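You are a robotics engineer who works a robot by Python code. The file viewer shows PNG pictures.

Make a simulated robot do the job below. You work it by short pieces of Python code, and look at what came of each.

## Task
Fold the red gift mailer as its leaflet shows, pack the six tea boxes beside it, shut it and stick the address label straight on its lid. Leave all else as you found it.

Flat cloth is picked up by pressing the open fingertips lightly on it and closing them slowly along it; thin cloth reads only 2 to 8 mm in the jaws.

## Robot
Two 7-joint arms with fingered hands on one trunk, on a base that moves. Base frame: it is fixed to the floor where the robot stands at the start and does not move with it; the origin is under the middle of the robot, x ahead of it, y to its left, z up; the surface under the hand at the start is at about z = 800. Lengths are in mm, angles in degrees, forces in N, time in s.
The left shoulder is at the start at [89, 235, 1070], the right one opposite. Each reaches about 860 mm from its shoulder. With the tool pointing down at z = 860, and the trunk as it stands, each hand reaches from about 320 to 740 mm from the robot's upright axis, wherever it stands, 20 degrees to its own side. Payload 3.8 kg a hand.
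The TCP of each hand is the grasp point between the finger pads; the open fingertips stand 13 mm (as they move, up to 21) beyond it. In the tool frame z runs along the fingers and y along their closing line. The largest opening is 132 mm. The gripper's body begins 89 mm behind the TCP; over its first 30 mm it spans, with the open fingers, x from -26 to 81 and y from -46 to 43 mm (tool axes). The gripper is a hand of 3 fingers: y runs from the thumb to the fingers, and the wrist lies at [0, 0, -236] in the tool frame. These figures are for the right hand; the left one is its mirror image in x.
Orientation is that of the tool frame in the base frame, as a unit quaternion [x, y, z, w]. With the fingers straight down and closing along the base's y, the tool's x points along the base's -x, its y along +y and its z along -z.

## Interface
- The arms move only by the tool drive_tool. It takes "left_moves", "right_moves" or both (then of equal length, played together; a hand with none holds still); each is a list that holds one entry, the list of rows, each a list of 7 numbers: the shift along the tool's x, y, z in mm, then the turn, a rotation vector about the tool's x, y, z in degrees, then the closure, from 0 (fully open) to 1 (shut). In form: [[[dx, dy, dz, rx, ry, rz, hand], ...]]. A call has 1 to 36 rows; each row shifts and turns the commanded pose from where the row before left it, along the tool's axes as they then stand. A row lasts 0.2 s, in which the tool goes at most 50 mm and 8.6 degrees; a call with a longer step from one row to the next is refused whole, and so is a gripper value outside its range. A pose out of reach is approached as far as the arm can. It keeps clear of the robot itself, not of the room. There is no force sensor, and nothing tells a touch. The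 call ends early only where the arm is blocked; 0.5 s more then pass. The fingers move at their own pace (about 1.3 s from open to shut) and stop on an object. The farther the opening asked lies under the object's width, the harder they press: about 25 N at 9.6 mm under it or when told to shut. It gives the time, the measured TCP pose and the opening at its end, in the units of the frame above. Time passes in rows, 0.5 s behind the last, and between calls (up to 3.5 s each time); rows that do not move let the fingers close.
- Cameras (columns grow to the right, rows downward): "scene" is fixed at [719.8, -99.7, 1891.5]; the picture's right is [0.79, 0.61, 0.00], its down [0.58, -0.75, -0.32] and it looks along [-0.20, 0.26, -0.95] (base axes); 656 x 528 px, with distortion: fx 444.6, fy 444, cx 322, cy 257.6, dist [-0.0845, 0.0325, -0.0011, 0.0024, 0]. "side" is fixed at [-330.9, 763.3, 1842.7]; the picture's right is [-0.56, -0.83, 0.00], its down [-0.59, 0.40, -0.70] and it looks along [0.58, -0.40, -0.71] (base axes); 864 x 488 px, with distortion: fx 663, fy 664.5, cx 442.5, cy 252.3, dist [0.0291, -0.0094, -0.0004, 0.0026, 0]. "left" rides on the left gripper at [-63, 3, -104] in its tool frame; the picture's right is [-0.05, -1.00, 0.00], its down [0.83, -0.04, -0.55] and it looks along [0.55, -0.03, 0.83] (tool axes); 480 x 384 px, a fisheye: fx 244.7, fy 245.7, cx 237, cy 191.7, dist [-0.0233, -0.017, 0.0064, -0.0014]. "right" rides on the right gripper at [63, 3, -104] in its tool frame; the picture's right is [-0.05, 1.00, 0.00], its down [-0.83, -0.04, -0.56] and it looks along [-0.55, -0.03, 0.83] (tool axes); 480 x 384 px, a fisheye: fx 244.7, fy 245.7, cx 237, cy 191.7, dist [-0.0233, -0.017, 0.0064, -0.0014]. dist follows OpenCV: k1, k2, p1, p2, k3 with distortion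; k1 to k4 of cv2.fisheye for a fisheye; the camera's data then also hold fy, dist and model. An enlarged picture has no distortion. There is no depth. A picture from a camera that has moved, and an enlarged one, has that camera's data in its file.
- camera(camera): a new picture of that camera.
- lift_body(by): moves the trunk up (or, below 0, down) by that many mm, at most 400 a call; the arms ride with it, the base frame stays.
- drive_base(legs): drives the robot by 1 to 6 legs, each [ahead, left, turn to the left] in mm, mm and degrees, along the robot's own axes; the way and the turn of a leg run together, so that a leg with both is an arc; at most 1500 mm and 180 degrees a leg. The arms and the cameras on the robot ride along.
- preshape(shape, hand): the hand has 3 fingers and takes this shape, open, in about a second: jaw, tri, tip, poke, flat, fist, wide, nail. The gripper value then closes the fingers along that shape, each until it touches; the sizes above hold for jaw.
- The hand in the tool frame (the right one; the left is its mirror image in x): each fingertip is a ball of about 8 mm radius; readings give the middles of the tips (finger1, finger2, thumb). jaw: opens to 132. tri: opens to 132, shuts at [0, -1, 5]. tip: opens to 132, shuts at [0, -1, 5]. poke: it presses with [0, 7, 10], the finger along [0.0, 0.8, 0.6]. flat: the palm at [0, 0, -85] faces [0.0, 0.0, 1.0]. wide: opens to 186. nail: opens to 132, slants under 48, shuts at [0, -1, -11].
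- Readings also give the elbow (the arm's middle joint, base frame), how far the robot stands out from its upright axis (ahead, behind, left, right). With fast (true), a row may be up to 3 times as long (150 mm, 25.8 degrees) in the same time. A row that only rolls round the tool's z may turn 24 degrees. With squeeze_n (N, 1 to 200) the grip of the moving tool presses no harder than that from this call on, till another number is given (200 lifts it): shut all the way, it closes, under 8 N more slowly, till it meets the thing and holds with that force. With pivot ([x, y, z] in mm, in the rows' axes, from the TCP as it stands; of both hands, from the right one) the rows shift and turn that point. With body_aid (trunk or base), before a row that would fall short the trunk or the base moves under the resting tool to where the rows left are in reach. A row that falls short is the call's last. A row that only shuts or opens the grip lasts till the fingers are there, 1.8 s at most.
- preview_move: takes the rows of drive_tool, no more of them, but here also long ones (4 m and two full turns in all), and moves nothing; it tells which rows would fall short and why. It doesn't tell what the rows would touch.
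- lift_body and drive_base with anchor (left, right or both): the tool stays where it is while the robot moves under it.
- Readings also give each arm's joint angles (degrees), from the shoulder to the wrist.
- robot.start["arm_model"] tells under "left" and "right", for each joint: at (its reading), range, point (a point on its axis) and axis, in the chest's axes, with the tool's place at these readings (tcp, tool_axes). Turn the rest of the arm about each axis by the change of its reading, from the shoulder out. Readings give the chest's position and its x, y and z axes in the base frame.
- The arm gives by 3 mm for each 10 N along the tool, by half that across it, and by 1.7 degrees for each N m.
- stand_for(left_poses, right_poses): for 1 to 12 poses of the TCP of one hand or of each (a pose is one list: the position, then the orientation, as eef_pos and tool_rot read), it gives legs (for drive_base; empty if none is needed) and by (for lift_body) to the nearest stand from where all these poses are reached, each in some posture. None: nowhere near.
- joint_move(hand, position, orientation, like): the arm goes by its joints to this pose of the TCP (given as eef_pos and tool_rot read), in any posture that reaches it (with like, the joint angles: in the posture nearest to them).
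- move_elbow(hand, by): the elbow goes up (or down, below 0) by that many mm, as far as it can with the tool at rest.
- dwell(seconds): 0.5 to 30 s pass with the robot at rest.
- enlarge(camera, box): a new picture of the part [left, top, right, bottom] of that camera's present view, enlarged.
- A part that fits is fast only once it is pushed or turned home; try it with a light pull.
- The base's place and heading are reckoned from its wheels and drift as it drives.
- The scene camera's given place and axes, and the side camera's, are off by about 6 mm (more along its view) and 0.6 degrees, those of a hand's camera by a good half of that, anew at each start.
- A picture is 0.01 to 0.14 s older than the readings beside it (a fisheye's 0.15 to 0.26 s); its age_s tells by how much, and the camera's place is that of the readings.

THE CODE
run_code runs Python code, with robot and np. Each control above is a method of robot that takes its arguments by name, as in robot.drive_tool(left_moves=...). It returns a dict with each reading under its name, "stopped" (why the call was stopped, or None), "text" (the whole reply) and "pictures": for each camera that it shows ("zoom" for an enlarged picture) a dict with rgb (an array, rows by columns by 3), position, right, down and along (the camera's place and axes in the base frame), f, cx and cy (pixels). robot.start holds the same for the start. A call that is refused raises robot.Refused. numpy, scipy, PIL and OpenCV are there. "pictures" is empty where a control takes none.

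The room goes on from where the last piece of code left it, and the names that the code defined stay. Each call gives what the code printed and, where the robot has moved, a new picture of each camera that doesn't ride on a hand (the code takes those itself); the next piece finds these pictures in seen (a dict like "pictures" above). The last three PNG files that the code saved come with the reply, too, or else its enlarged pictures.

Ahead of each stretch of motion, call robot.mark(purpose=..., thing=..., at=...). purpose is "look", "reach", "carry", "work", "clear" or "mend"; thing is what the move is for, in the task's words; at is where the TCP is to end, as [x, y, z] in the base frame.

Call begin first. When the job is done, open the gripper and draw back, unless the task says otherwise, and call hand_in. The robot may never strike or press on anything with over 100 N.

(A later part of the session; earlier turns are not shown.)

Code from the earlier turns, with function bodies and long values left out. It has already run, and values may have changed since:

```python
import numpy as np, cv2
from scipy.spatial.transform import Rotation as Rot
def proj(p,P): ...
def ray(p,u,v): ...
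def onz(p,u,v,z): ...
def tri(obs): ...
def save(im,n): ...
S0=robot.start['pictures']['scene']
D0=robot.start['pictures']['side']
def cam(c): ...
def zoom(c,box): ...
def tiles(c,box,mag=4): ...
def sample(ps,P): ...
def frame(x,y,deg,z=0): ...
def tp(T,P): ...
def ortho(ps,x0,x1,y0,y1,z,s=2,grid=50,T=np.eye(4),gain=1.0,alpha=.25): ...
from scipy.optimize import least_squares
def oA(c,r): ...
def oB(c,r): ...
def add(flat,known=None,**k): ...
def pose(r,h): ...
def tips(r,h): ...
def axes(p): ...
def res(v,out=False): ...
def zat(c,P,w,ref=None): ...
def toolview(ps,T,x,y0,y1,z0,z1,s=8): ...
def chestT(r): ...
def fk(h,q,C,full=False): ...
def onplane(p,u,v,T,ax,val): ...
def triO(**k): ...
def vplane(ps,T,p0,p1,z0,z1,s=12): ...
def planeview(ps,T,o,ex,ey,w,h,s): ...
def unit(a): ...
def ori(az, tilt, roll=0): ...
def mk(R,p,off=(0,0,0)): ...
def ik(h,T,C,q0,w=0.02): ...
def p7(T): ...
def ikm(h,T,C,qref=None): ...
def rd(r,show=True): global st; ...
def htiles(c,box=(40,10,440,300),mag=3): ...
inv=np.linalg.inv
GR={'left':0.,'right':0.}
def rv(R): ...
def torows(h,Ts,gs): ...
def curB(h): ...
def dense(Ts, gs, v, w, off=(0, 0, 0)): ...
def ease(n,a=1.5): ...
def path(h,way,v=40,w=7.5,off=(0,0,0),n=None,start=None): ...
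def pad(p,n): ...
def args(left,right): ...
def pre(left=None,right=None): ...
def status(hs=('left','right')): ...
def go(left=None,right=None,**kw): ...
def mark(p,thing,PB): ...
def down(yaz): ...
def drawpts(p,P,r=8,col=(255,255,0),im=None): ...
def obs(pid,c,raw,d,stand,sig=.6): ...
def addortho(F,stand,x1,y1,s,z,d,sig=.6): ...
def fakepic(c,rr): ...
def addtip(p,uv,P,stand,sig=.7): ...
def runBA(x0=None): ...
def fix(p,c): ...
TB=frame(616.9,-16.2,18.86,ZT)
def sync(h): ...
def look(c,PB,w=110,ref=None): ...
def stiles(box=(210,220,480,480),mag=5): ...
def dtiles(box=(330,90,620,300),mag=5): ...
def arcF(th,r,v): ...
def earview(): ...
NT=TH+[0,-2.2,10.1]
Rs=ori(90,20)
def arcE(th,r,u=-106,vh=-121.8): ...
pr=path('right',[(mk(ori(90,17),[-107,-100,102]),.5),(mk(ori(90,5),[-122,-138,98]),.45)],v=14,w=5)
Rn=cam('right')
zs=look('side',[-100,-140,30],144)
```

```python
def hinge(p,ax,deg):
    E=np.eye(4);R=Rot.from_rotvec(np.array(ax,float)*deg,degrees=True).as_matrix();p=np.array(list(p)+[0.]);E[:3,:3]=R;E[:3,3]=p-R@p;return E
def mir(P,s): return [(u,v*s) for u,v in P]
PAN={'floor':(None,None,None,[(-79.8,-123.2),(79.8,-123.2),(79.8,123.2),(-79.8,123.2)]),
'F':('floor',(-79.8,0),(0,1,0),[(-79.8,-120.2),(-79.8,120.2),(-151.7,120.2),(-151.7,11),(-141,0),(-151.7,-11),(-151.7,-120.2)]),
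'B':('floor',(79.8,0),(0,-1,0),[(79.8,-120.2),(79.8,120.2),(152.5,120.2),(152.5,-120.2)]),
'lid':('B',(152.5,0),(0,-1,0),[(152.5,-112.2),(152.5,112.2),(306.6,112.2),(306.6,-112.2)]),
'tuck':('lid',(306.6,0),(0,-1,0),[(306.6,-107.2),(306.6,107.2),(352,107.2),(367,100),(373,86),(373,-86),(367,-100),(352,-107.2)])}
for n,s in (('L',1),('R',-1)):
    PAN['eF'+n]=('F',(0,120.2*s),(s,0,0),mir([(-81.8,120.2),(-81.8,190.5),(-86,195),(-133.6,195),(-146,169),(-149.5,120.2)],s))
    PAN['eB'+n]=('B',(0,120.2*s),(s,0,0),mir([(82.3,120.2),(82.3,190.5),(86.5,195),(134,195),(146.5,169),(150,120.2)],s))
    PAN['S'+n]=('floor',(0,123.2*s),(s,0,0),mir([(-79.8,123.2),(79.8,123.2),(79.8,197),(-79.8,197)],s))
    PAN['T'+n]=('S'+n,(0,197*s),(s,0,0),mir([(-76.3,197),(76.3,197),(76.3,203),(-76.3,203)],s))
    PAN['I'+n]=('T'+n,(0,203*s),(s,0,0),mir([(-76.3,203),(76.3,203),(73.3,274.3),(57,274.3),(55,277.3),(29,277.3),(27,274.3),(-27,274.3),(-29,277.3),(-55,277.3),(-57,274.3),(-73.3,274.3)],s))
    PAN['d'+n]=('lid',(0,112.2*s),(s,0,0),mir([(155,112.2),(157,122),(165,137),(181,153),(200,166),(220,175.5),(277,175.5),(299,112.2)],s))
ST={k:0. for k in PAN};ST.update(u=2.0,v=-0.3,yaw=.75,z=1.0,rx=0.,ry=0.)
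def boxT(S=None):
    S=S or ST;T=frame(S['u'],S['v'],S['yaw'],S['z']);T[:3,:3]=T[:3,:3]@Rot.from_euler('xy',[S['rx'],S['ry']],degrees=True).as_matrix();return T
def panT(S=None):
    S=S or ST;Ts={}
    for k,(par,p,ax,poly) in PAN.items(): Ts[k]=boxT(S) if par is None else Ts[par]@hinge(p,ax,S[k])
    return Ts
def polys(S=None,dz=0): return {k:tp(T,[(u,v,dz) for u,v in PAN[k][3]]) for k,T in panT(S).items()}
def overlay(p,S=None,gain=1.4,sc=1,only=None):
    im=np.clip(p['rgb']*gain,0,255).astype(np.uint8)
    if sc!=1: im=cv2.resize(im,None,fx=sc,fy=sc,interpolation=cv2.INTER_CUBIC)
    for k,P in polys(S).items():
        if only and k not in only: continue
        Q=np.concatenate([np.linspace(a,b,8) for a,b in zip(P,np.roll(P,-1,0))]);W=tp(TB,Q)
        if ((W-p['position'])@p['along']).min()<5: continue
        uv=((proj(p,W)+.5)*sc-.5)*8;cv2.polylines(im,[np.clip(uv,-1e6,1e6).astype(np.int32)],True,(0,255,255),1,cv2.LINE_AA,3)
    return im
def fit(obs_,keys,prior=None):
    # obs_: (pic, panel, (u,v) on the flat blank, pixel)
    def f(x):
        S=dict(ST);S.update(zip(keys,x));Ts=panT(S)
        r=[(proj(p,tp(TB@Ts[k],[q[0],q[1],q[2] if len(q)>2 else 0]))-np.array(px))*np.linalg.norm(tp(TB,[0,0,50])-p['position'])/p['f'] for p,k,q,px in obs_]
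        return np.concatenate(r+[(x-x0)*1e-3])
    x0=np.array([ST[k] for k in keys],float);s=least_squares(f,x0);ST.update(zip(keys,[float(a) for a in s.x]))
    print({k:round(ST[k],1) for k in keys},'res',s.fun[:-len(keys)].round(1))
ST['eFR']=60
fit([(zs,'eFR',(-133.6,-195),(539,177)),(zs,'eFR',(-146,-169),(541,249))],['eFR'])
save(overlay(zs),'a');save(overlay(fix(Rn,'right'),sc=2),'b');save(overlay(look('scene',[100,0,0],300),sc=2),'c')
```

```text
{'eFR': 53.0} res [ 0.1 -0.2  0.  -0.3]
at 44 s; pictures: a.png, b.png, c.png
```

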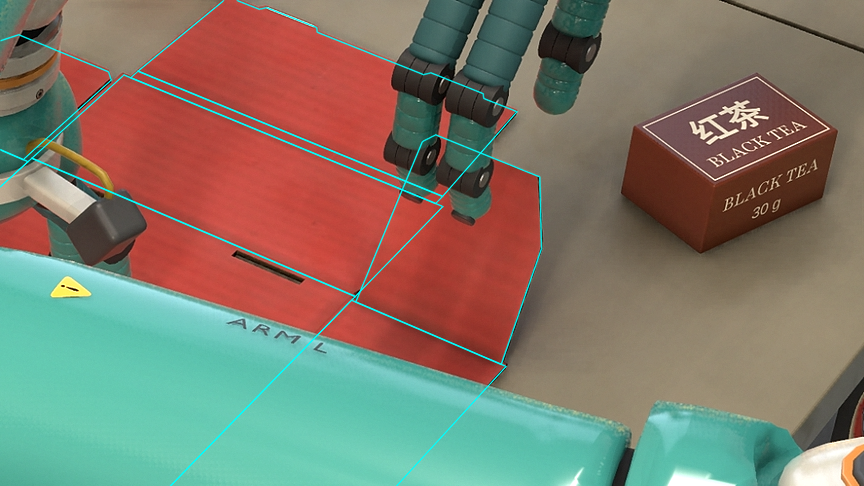

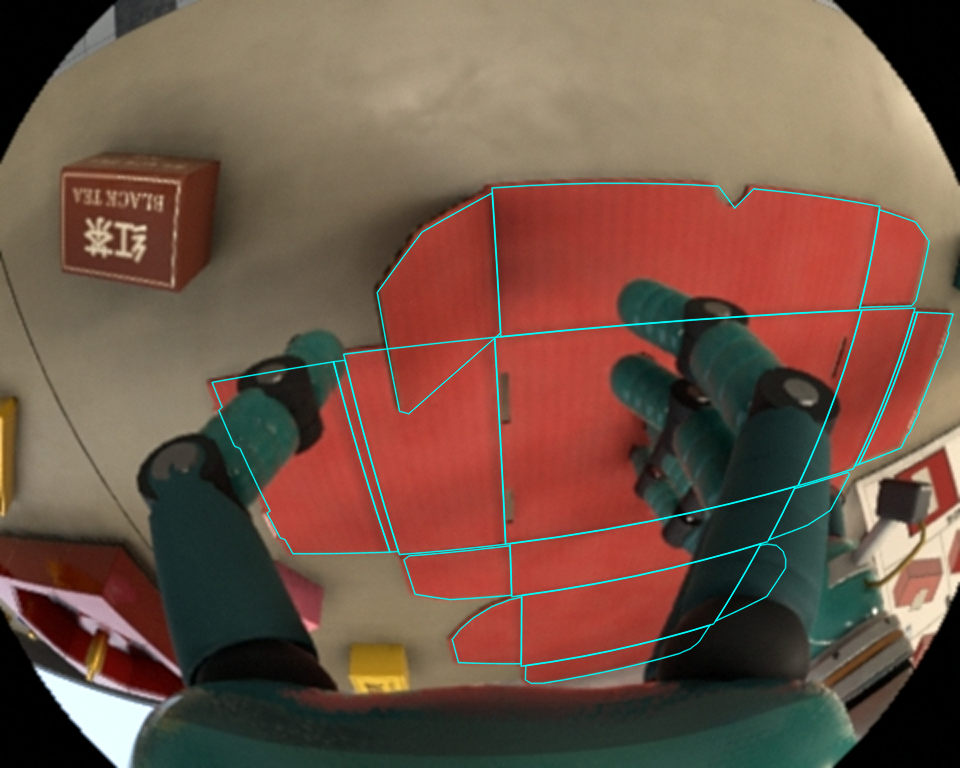

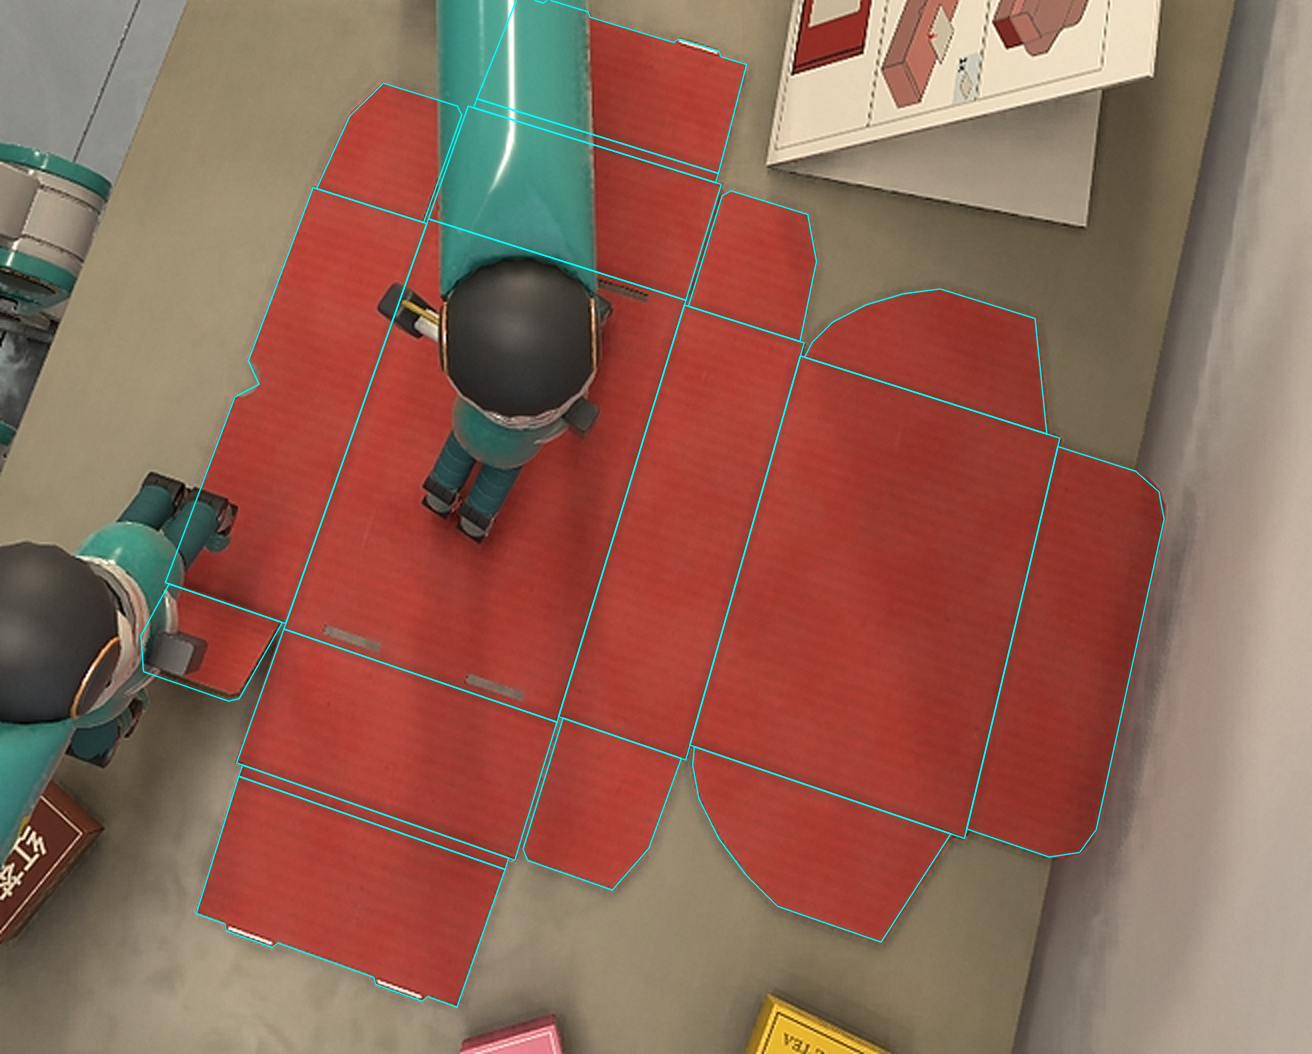

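```python
SH={'left':'jaw','right':'nail'}
def fing(g,shape):
    y=8.5+66*(1-g)
    if shape=='nail':
        z=np.interp(g,[0,.36,.45,.52,.62,.7,1],[5,4.6,3.5,-1.2,-10,-11.7,-11.5]);sl=np.interp(g,[0,.15,.36,.45,.52,.62,.8,1],[-12,5,8,20,38,66,70,72])
    else: z=5;sl=np.interp(g,[0,.15,1],[-12,5,8])
    tip=np.array([y,z]);dip=tip+22.8*np.array([np.sin(np.radians(sl)),-np.cos(np.radians(sl))]);b=np.array([27,-92.]);d=np.linalg.norm(dip-b);l1,l2=53.,33.
    a=min(l1,(l1**2-l2**2+d*d)/(2*d));hh=np.sqrt(max(l1*l1-a*a,0));e=(dip-b)/d;pip=b+a*e+hh*np.array([e[1],-e[0]])
    return tip,dip,pip,b
print([np.round(fing(g,'nail'),0).tolist() for g in (0,.62,.8,1)])
def handpts(h,T,g,shape=None):
    J=fing(g,shape or SH[h]);P=[];N=[];m=1 if h=='right' else -1
    for nm,x,s in (('f1',12*m,1),('f2',-12*m,1),('th',0,-1)):
        for i,(a,b,r0,r1,n) in enumerate(((J[0],J[1],8,9.3,4),(J[1],J[2],9.5,11,5),(J[2],J[3],11,12.5,6))):
            for t in np.arange(n)/n: q=a+(b-a)*t;P.append([x,s*q[0],q[1],r0+(r1-r0)*t]);N.append(nm+('tip' if i==0 and t==0 else 'dmp'[i]))
    for y in (-20,0,18): P.append([0,y,-112,28]);N.append('palm')
    for z,r in ((-135,36),(-160,43),(-185,43),(-210,43),(-236,47)): P.append([0,0,z,r]);N.append('wrist')
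    P+=[[66*m,3,-113,19],[45*m,3,-125,10],[-42*m,0,-150,16]];N+=['cam','cam','box']
    P=np.array(P,float);return tp(T,P[:,:3]),P[:,3],N
def polydist(Pl,poly):
    poly=np.array(poly,np.float32);d2=np.array([max(0,-cv2.pointPolygonTest(poly,(float(a),float(b)),True)) for a,b in Pl[:,:2]])
    return np.hypot(d2,Pl[:,2]+1.1)-1.1
def boxdist(P,T,half): d=np.abs(tp(inv(T),P))-half;return np.linalg.norm(np.maximum(d,0),axis=1)+np.minimum(d.max(1),0)
TEA={'jasmine':[267,-243.5,-5.5,0],'rose':[127,-302,-56,0],'black':[-166,-278,-110.5,0],'mint':[-123,302,90,0],'white':[-204,416,88,0],'green':[-62,396,-24,0]}
HT=np.array([34.7,24.6,17.5])
def teaT(n): u,v_,a,z=TEA[n];return frame(u,v_,a,16.3+z)
def leafT():
    BL,BR,TL_=np.array([46.6,638.5,8]),np.array([103.4,214.7,8]),np.array([197,652,264]);ex=unit(BR-BL);ey=TL_-BL;ey=unit(ey-ex*(ey@ex));T=np.eye(4);T[:3,:3]=np.array([ex,ey,np.cross(ex,ey)]).T;T[:3,3]=BL+ex*214+ey*149;return T
def clear(h,T,g,S=None,other=None,thr=8,skip=()):
    P,R_,N=handpts(h,T,g);out={}
    def rep(k,d):
        for n,x in zip(N,d):
            if x<thr and (k,n) not in skip and k not in skip and n not in skip: out[k+':'+n]=min(out.get(k+':'+n,99),round(float(x),1))
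    rep('table',P[:,2]+1.2-R_);rep('wall',385-P[:,0]-R_)
    for k,Tk in panT(S).items(): rep(k,polydist(tp(inv(Tk),P),PAN[k][3])-R_)
    for n in TEA: rep(n,boxdist(P,teaT(n),HT)-R_)
    rep('leaf',boxdist(P,leafT(),np.array([216,151,4]))-R_);rep('disp',boxdist(P,frame(-140,548,-8,36),np.array([58,55,38]))-R_)
    o='left' if h=='right' else 'right';To,go_=other or (curB(o),GR[o]);P2,R2,N2=handpts(o,To,go_)
    rep('other',(np.linalg.norm(P[:,None]-P2[None],axis=2)-R2[None]).min(1)-R_)
    return out
def chk(h,p,S=None,other=None,every=1,**k):
    for i,(T,g) in enumerate(p):
        if i%every and i!=len(p)-1: continue
        Si=S[min(i,len(S)-1)] if isinstance(S,list) else S
        o=clear(h,T,g,Si,other[min(i,len(other)-1)] if other else None,**k)
        if o: print(i,o)
def Sx(**k): S=dict(ST);S.update(k);return S
PN=np.array([0,-.5,-11.5])
def yz(y,zp):
    y=unit(y);z=np.array(zp,float);z=unit(z-y*(z@y));return np.array([np.cross(y,z),y,z]).T
def earpose(th,e,lean):
    Tk=panT(Sx(F=th,eFR=e))['eFR'];return mk(yz(Tk[:3,2],[np.tan(np.radians(lean)),0,-1]),tp(Tk,[-124,-172,-1.1]),PN)
sync('right')
G0=earpose(0,78,12);print(tp(G0,PN))
A1=G0.copy();A1[:3,3]+=[0,-11,8]
pr=path('right',[(A1,.47),(G0,.55)],v=20,w=5)
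chk('right',pr)
ths=[0,4,12,22,33,44,55,66,76,84,88]
pa=[(earpose(t,78,12-27*t/88),1.) for t in ths]
chk('right',pa,[Sx(F=t,eFR=78) for t in ths],skip=('eFR',),thr=12)
pre(None,pr+pa)
```

```text
[[[74.0, 5.0], [70.0, -17.0], [53.0, -46.0], [27.0, -92.0]], [[34.0, -10.0], [54.0, -19.0], [61.0, -52.0], [27.0, -92.0]], [[22.0, -12.0], [43.0, -19.0], [58.0, -49.0], [27.0, -92.0]], [[8.0, -12.0], [30.0, -19.0], [51.0, -45.0], [27.0, -92.0]]]
[-120.3 -134.    51.4]
2 {'eFR:thtip': 7.7}
5 {'eFR:thtip': 6.2}
every row is in reach
right fingertips at the last pose, as now bent (base frame): [[613.0, -108.0, 838.0], [636.0, -105.0, 832.0], [637.0, -195.0, 835.0]]
at 44 s; pictures: scene, side
```

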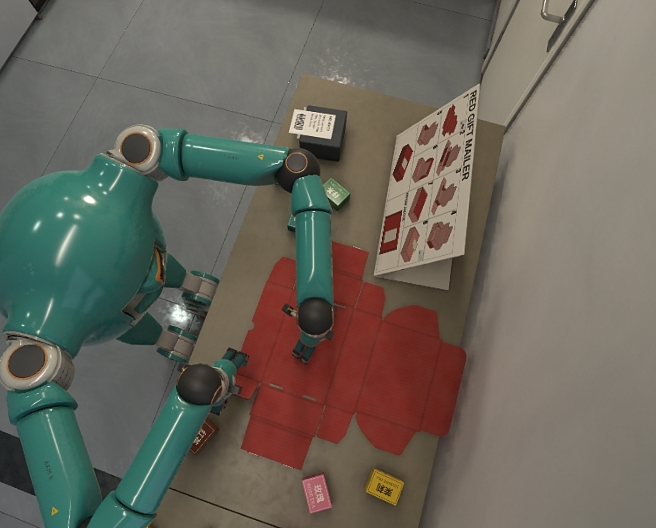

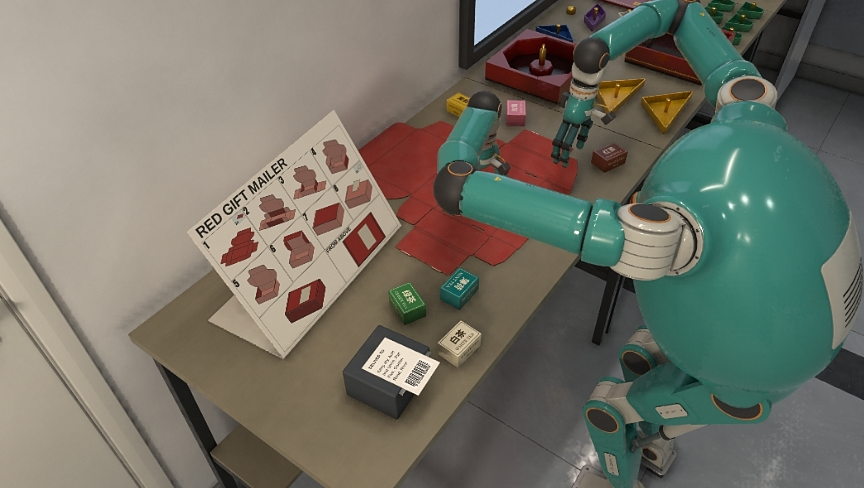

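```python
mark('reach','right front ear of the red gift mailer',G0)
go(None,pr+[(G0,1.)],squeeze_n=15)
zs=look('side',[-100,-140,30],144);save(overlay(zs,Sx(eFR=78)),'a')
Rn=cam('right');save(overlay(fix(Rn,'right'),Sx(eFR=78),sc=2),'b')
```

```text
t 49.1
left tcp [14.6 27.7 13.1] err [ 2.6 -2.3  9.1] rot [-0.1 -0.4  0. ] w 112.1 
   tips [[-12.9, -31.1, 7.8], [10.3, -37.9, 7.9], [32.0, 90.3, 9.2]] tool [[-11.5, 63.9, 5.2], [12.7, 64.5, 5.3], [0.6, -65.0, 3.9]] 
   q [111.  41. -78.  87. -90.  85. 145.] elbow [-111.  297.  271.]
right tcp [-116.6 -132.    42.4] err [ 1.2 -0.9  1.8] rot [0.3 0.1 0.3] w 0.0 
   tips [[-130.7, -130.3, 52.4], [-107.9, -131.3, 57.8], [-119.2, -146.3, 52.6]] tool [[11.8, 4.0, -12.1], [-11.7, 3.8, -12.8], [0.0, -11.8, -13.3]] 
   q [102.  77. -73. 139.  79. -70.  -1.] elbow [-211. -475.  304.]
at 49 s; pictures: scene, side, a.png, b.png
```

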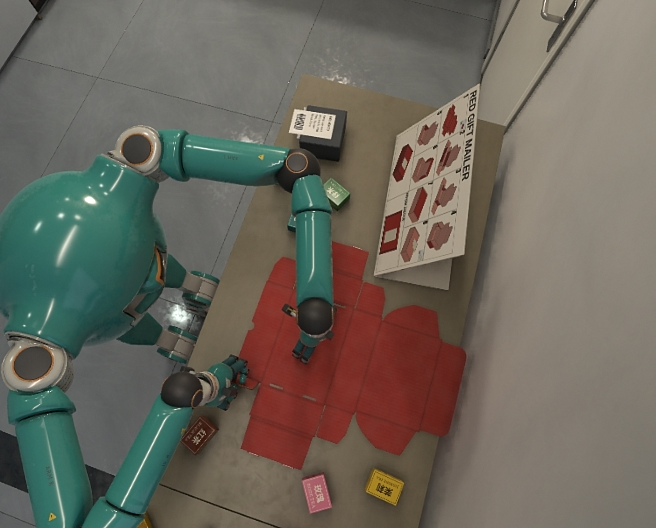

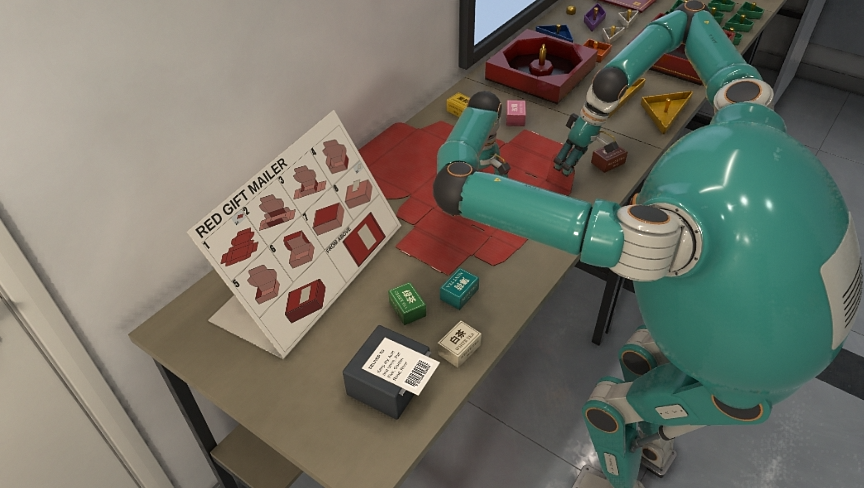

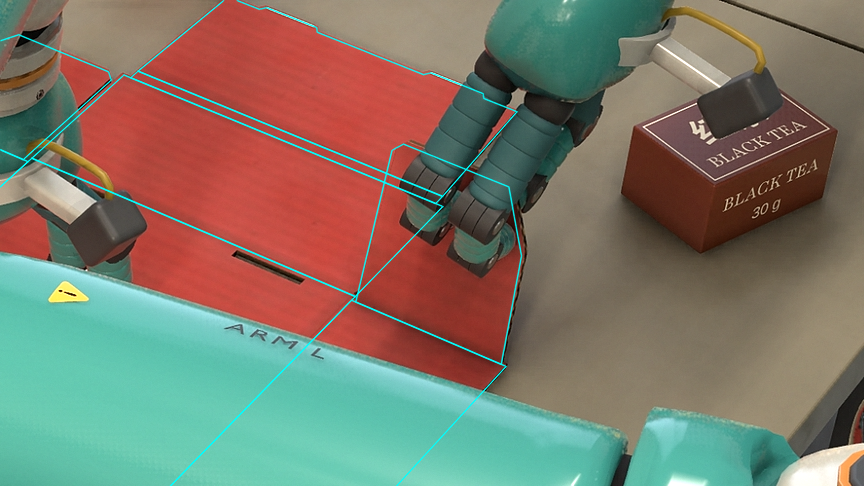

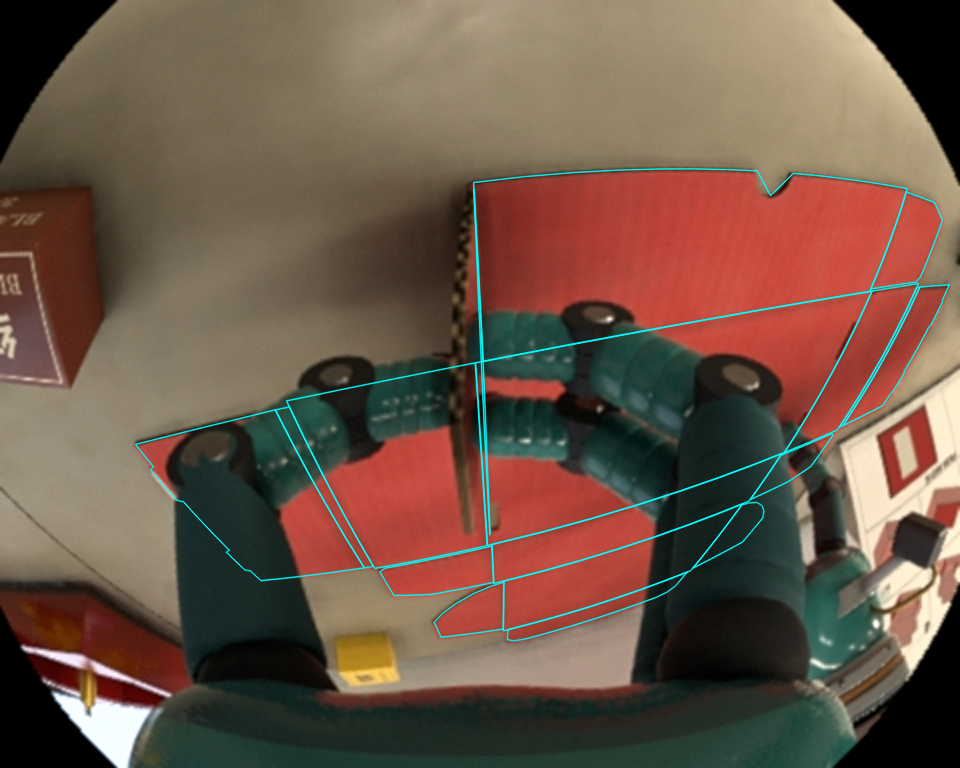

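```python
mark('work','front wall of the red gift mailer',pa[-1][0])
go(None,pa[1:])
S=Sx(F=85,eFR=75)
zs=look('side',[-60,0,30],200);save(overlay(zs,S),'a')
Rn=cam('right');save(overlay(fix(Rn,'right'),S,sc=2),'b')
zt=look('scene',[-60,0,30],200);save(overlay(zt,S,sc=1.5),'c')
```

```text
t 51.6
left tcp [15.1 27.7 14. ] err [ 3.1 -2.3 10. ] rot [-0.4 -0.5  0.3] w 112.8 
   tips [[-12.3, -31.2, 9.0], [11.0, -37.9, 9.1], [32.2, 90.4, 9.8]] tool [[-11.5, 63.9, 5.2], [12.7, 64.5, 5.3], [0.6, -65.0, 3.9]] 
   q [111.  41. -78.  87. -90.  84. 145.] elbow [-114.  296.  274.]
right tcp [ -27.5 -132.3   42. ] err [ 2.5 -0.7  6.2] rot [ 0.3 -0.2  0.4] w 0.3 
   tips [[-35.0, -127.0, 56.7], [-12.2, -129.9, 49.9], [-26.2, -143.8, 55.5]] tool [[11.8, 4.0, -12.1], [-12.1, 5.4, -11.2], [0.2, -10.8, -14.1]] 
   q [108.  57. -76.  93. 106. -90. -20.] elbow [-146. -387.  289.]
at 52 s; pictures: scene, side, a.png, b.png, c.png
```

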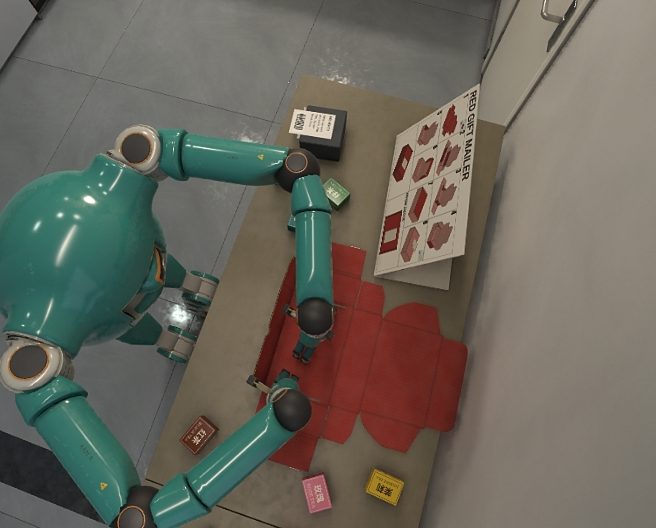

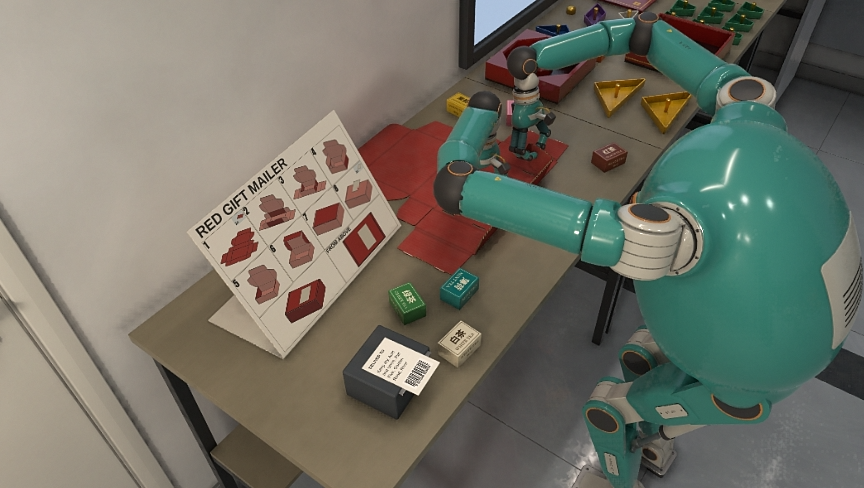

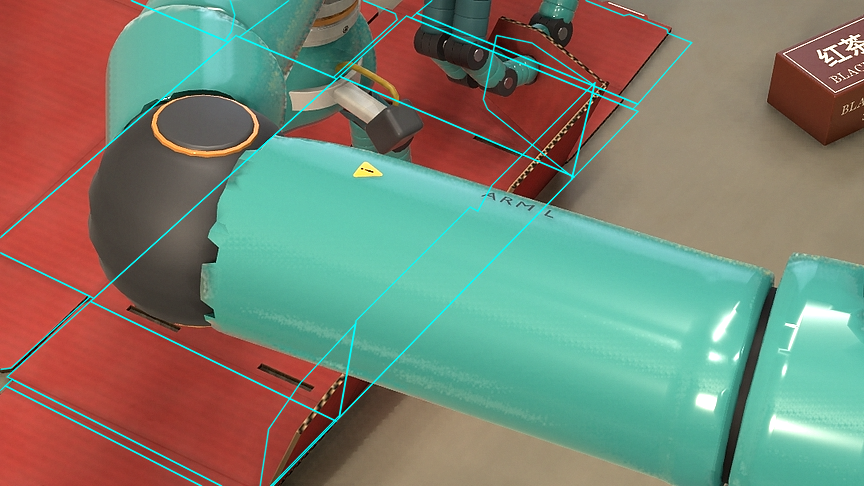

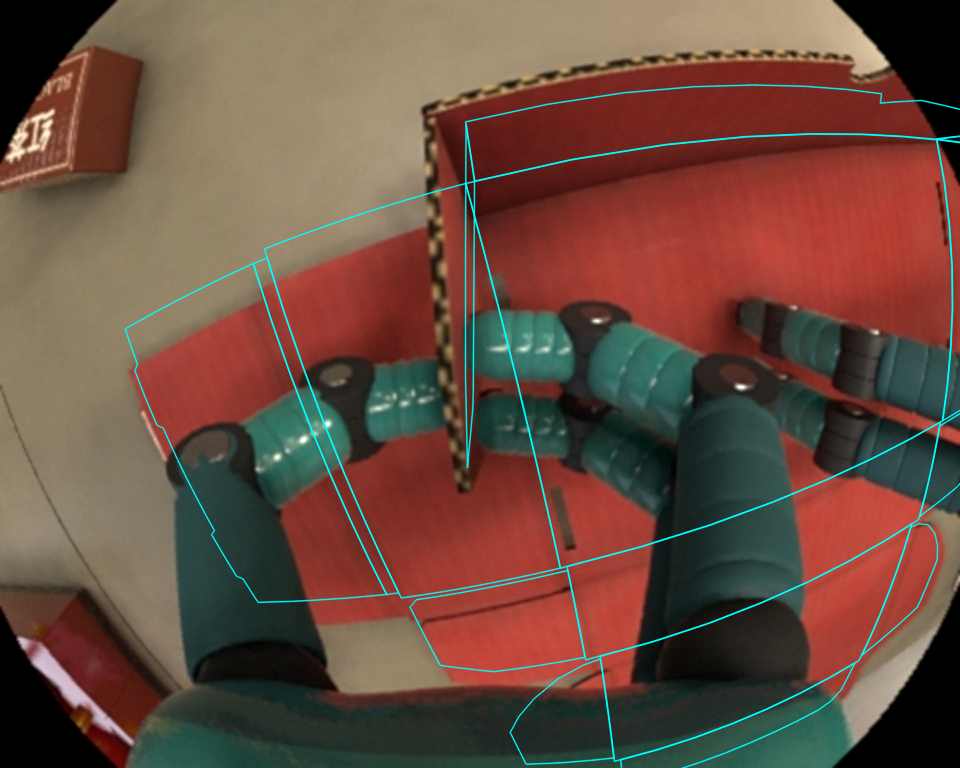

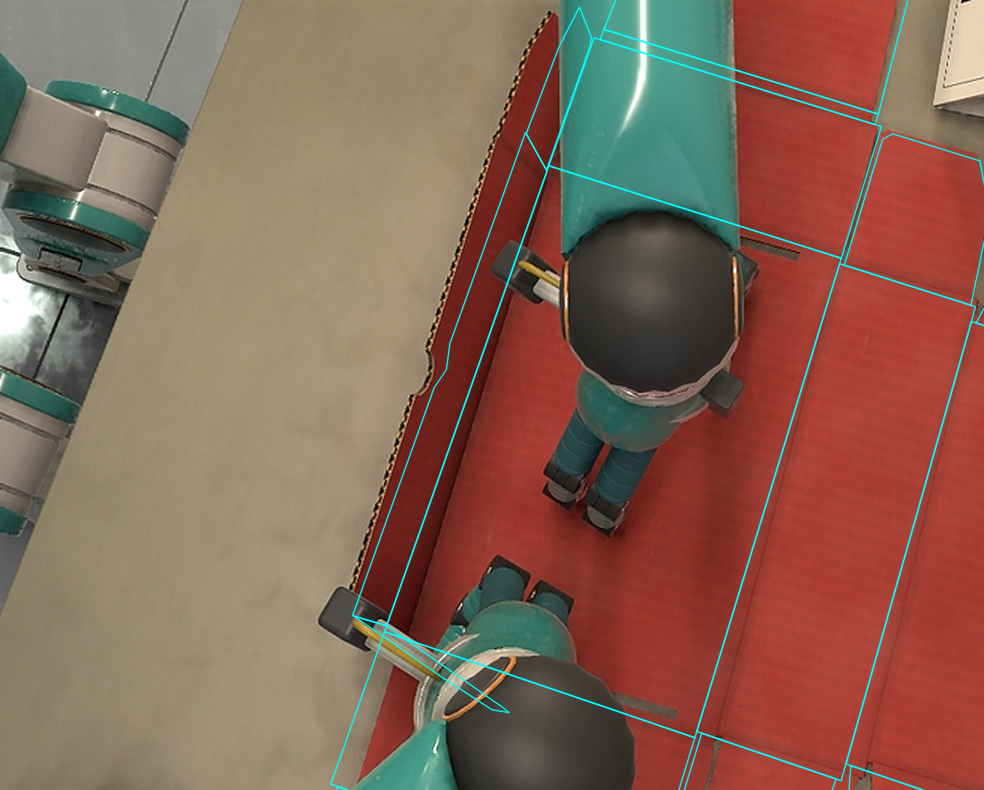

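```python
TS=stiles()
save(ortho(TS,-200,420,-320,320,1,2,grid=20,T=TB,gain=1.4,alpha=.15),'a')
```

```text
at 52 s; pictures: a.png
```

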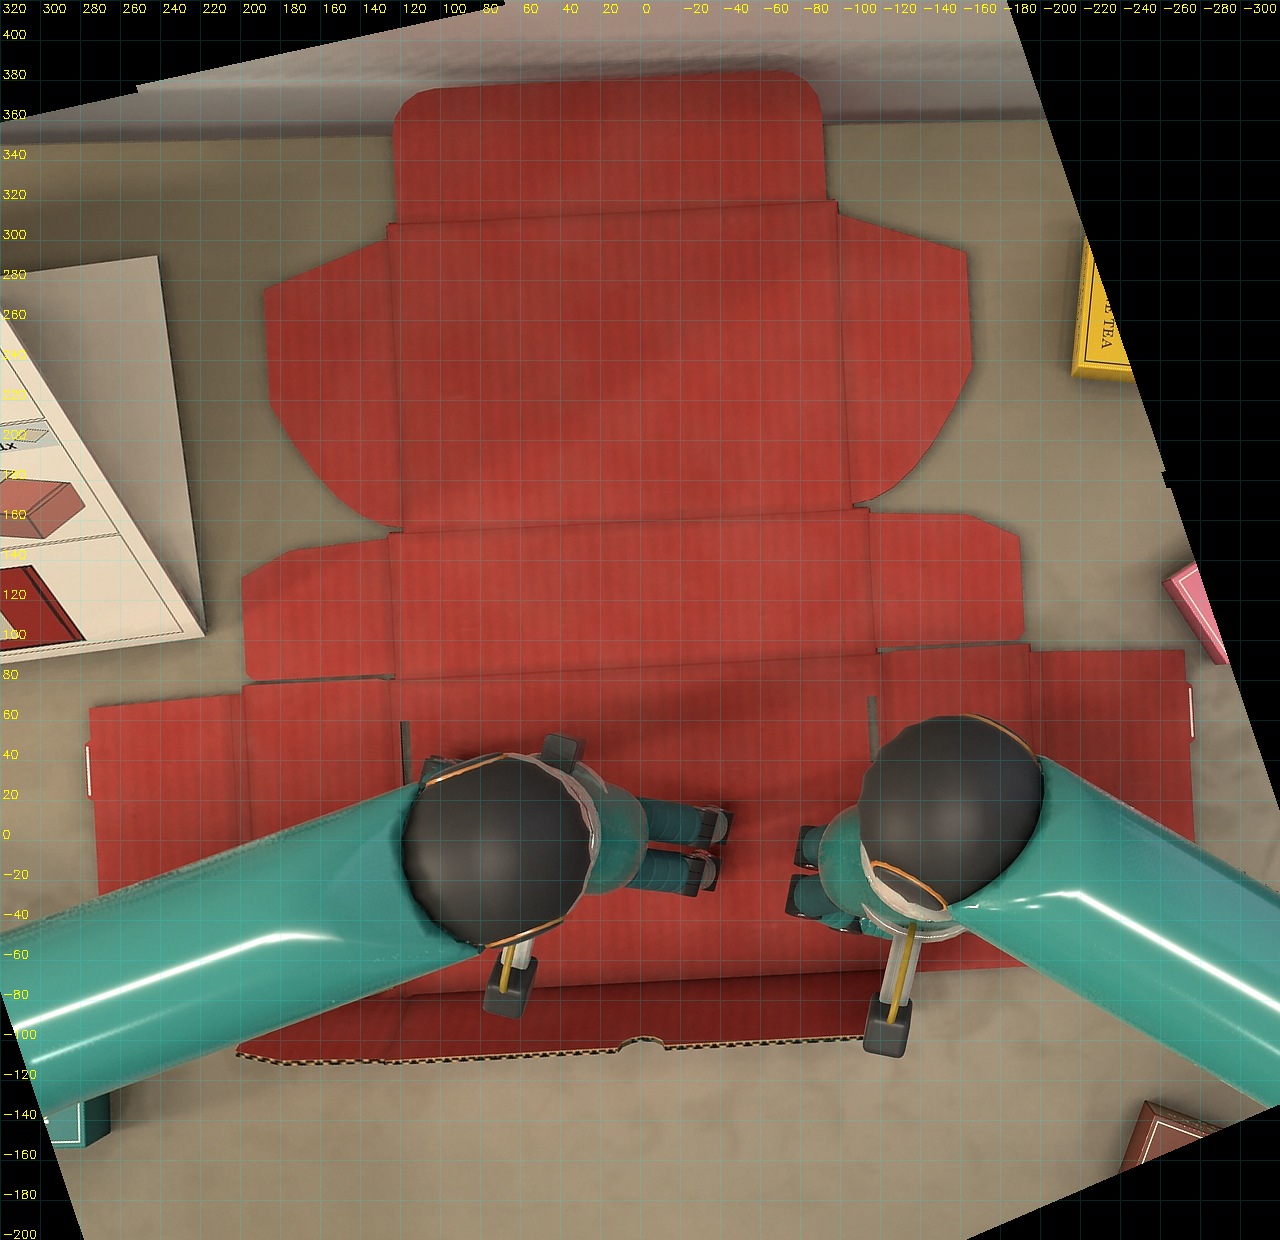

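```python
def opt(pic,x1,y1,s,z,items):
    # clicks in an ortho picture -> observations in pic
    return [(pic,k,q,proj(pic,tp(TB,[x1-(r+.5)/s,y1-(c+.5)/s,z]))) for k,q,(c,r) in items]
Sf=fix(S0,'scene');Df=fix(D0,'side');Rf=fix(Rn,'right')
ST.update(F=72,eFR=75)
o=opt(Sf,420,320,2,1,[('IL',(73.3,274.3),(90,708)),('IR',(73.3,-274.3),(1185,650)),('lid',(306.6,112.2),(387,225)),('lid',(306.6,-112.2),(837,200)),('dL',(277,175.5),(263,290)),('dR',(277,-175.5),(966,252)),('F',(-151.7,11),(619,1048)),('F',(-151.7,-11),(665,1046)),('F',(-151.7,120.2),(388,1059))])
o+=[(zs,'eFR',(-133.6,-195),(499,21)),(zs,'eFR',(-146,-169),(545,28)),(zs,'F',(-151.7,-120.2),(605,84))]
fit(o,['u','v','yaw','F','eFR'])
save(overlay(zs),'a');save(overlay(Rf,sc=2),'b')
```

```text
{'u': 7.3, 'v': -2.9, 'yaw': 3.1, 'F': 73.9, 'eFR': 76.7} res [ 0.1 -0.2  0.5  0.3  0.1  0.6 -0.1 -0.4 -0.5  0.8 -0.4 -0.2 -0.1 -0.2 -0.1  0.3 -0.5 -1.2  1.2 -2.  -2.4  2.2  0.3 -1.1]
at 52 s; pictures: a.png, b.png
```

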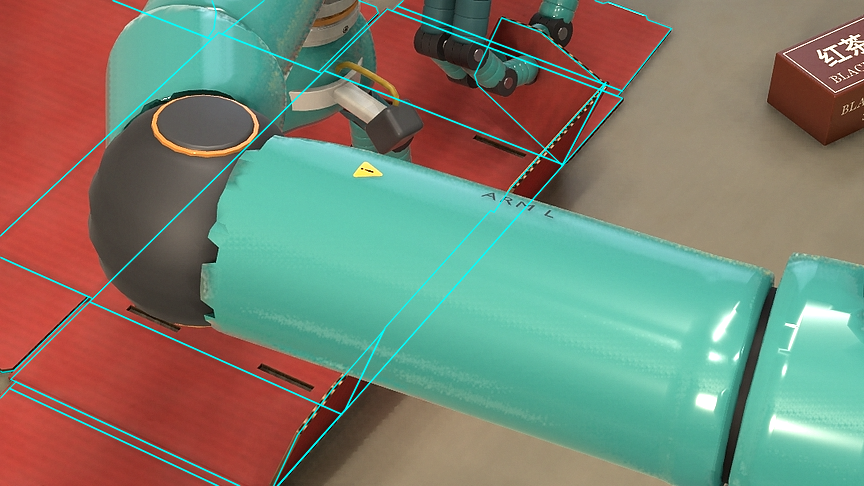

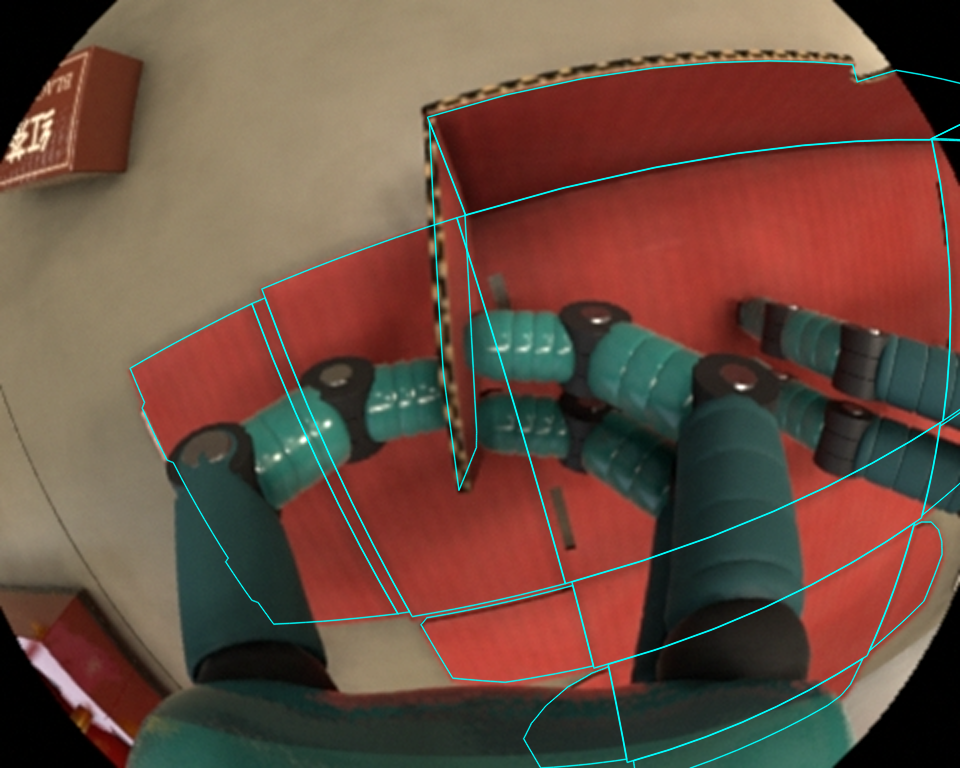

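```python
c=curB('right')
W1=c.copy();W1[:3,3]+=[-4,0,10]
pr=[(W1,.55)]
pr+=path('right',[(mk(yz([-.1,1,0],[-.15,.1,-1]),[-45,-133,80]),.47),(mk(yz([-.55,.8,0],[.15,0,-1]),[-80,-112,118]),.45)],v=30,start=pr[-1])
chk('right',pr,Sx(F=45,eFR=53))
mark('clear','right front ear of the red gift mailer',pr[-1][0])
go(None,pr,squeeze_n=200)
S=Sx(F=45,eFR=53)
zs=look('side',[-60,0,30],200);save(overlay(zs,S),'a')
Rn=cam('right');save(overlay(fix(Rn,'right'),S,sc=2),'b')
zt=look('scene',[-60,0,30],200);save(overlay(zt,S,sc=1.5),'c')
```

```text
0 {'eFR:thtip': -5.9, 'eFR:thd': -4.4, 'eFR:thm': 4.1}
1 {'eFR:thtip': -6.4, 'eFR:thd': -5.4, 'eFR:thm': 6.1}
2 {'eFR:thtip': -5.6, 'eFR:thd': -1.1}
3 {'eFR:thtip': 1.0, 'eFR:thd': 5.5}
4 {'eFR:thtip': 6.5}
t 54.0
left tcp [15.1 28.  13.9] err [ 3.1 -2.   9.9] rot [-0.2 -0.4  0. ] w 112.8 
   tips [[-12.5, -30.8, 8.8], [10.7, -37.6, 8.8], [32.5, 90.7, 9.9]] tool [[-11.5, 63.9, 5.2], [12.7, 64.5, 5.3], [0.6, -65.0, 3.9]] 
   q [111.  41. -78.  87. -90.  85. 145.] elbow [-113.  299.  273.]
right tcp [ -77.6 -111.2  117.6] err [ 2.4  0.8 -0.4] rot [-0.1  0.1 -0. ] w 71.9 
   tips [[-112.1, -80.9, 111.9], [-91.9, -67.3, 113.5], [-51.3, -147.4, 113.7]] tool [[11.9, 44.5, 4.3], [-12.5, 44.3, 5.6], [-0.7, -44.8, 4.0]] 
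   q [115.  66. -69. 122.  97. -88. -42.] elbow [-168. -417.  332.]
at 54 s; pictures: scene, side, a.png, b.png, c.png
```

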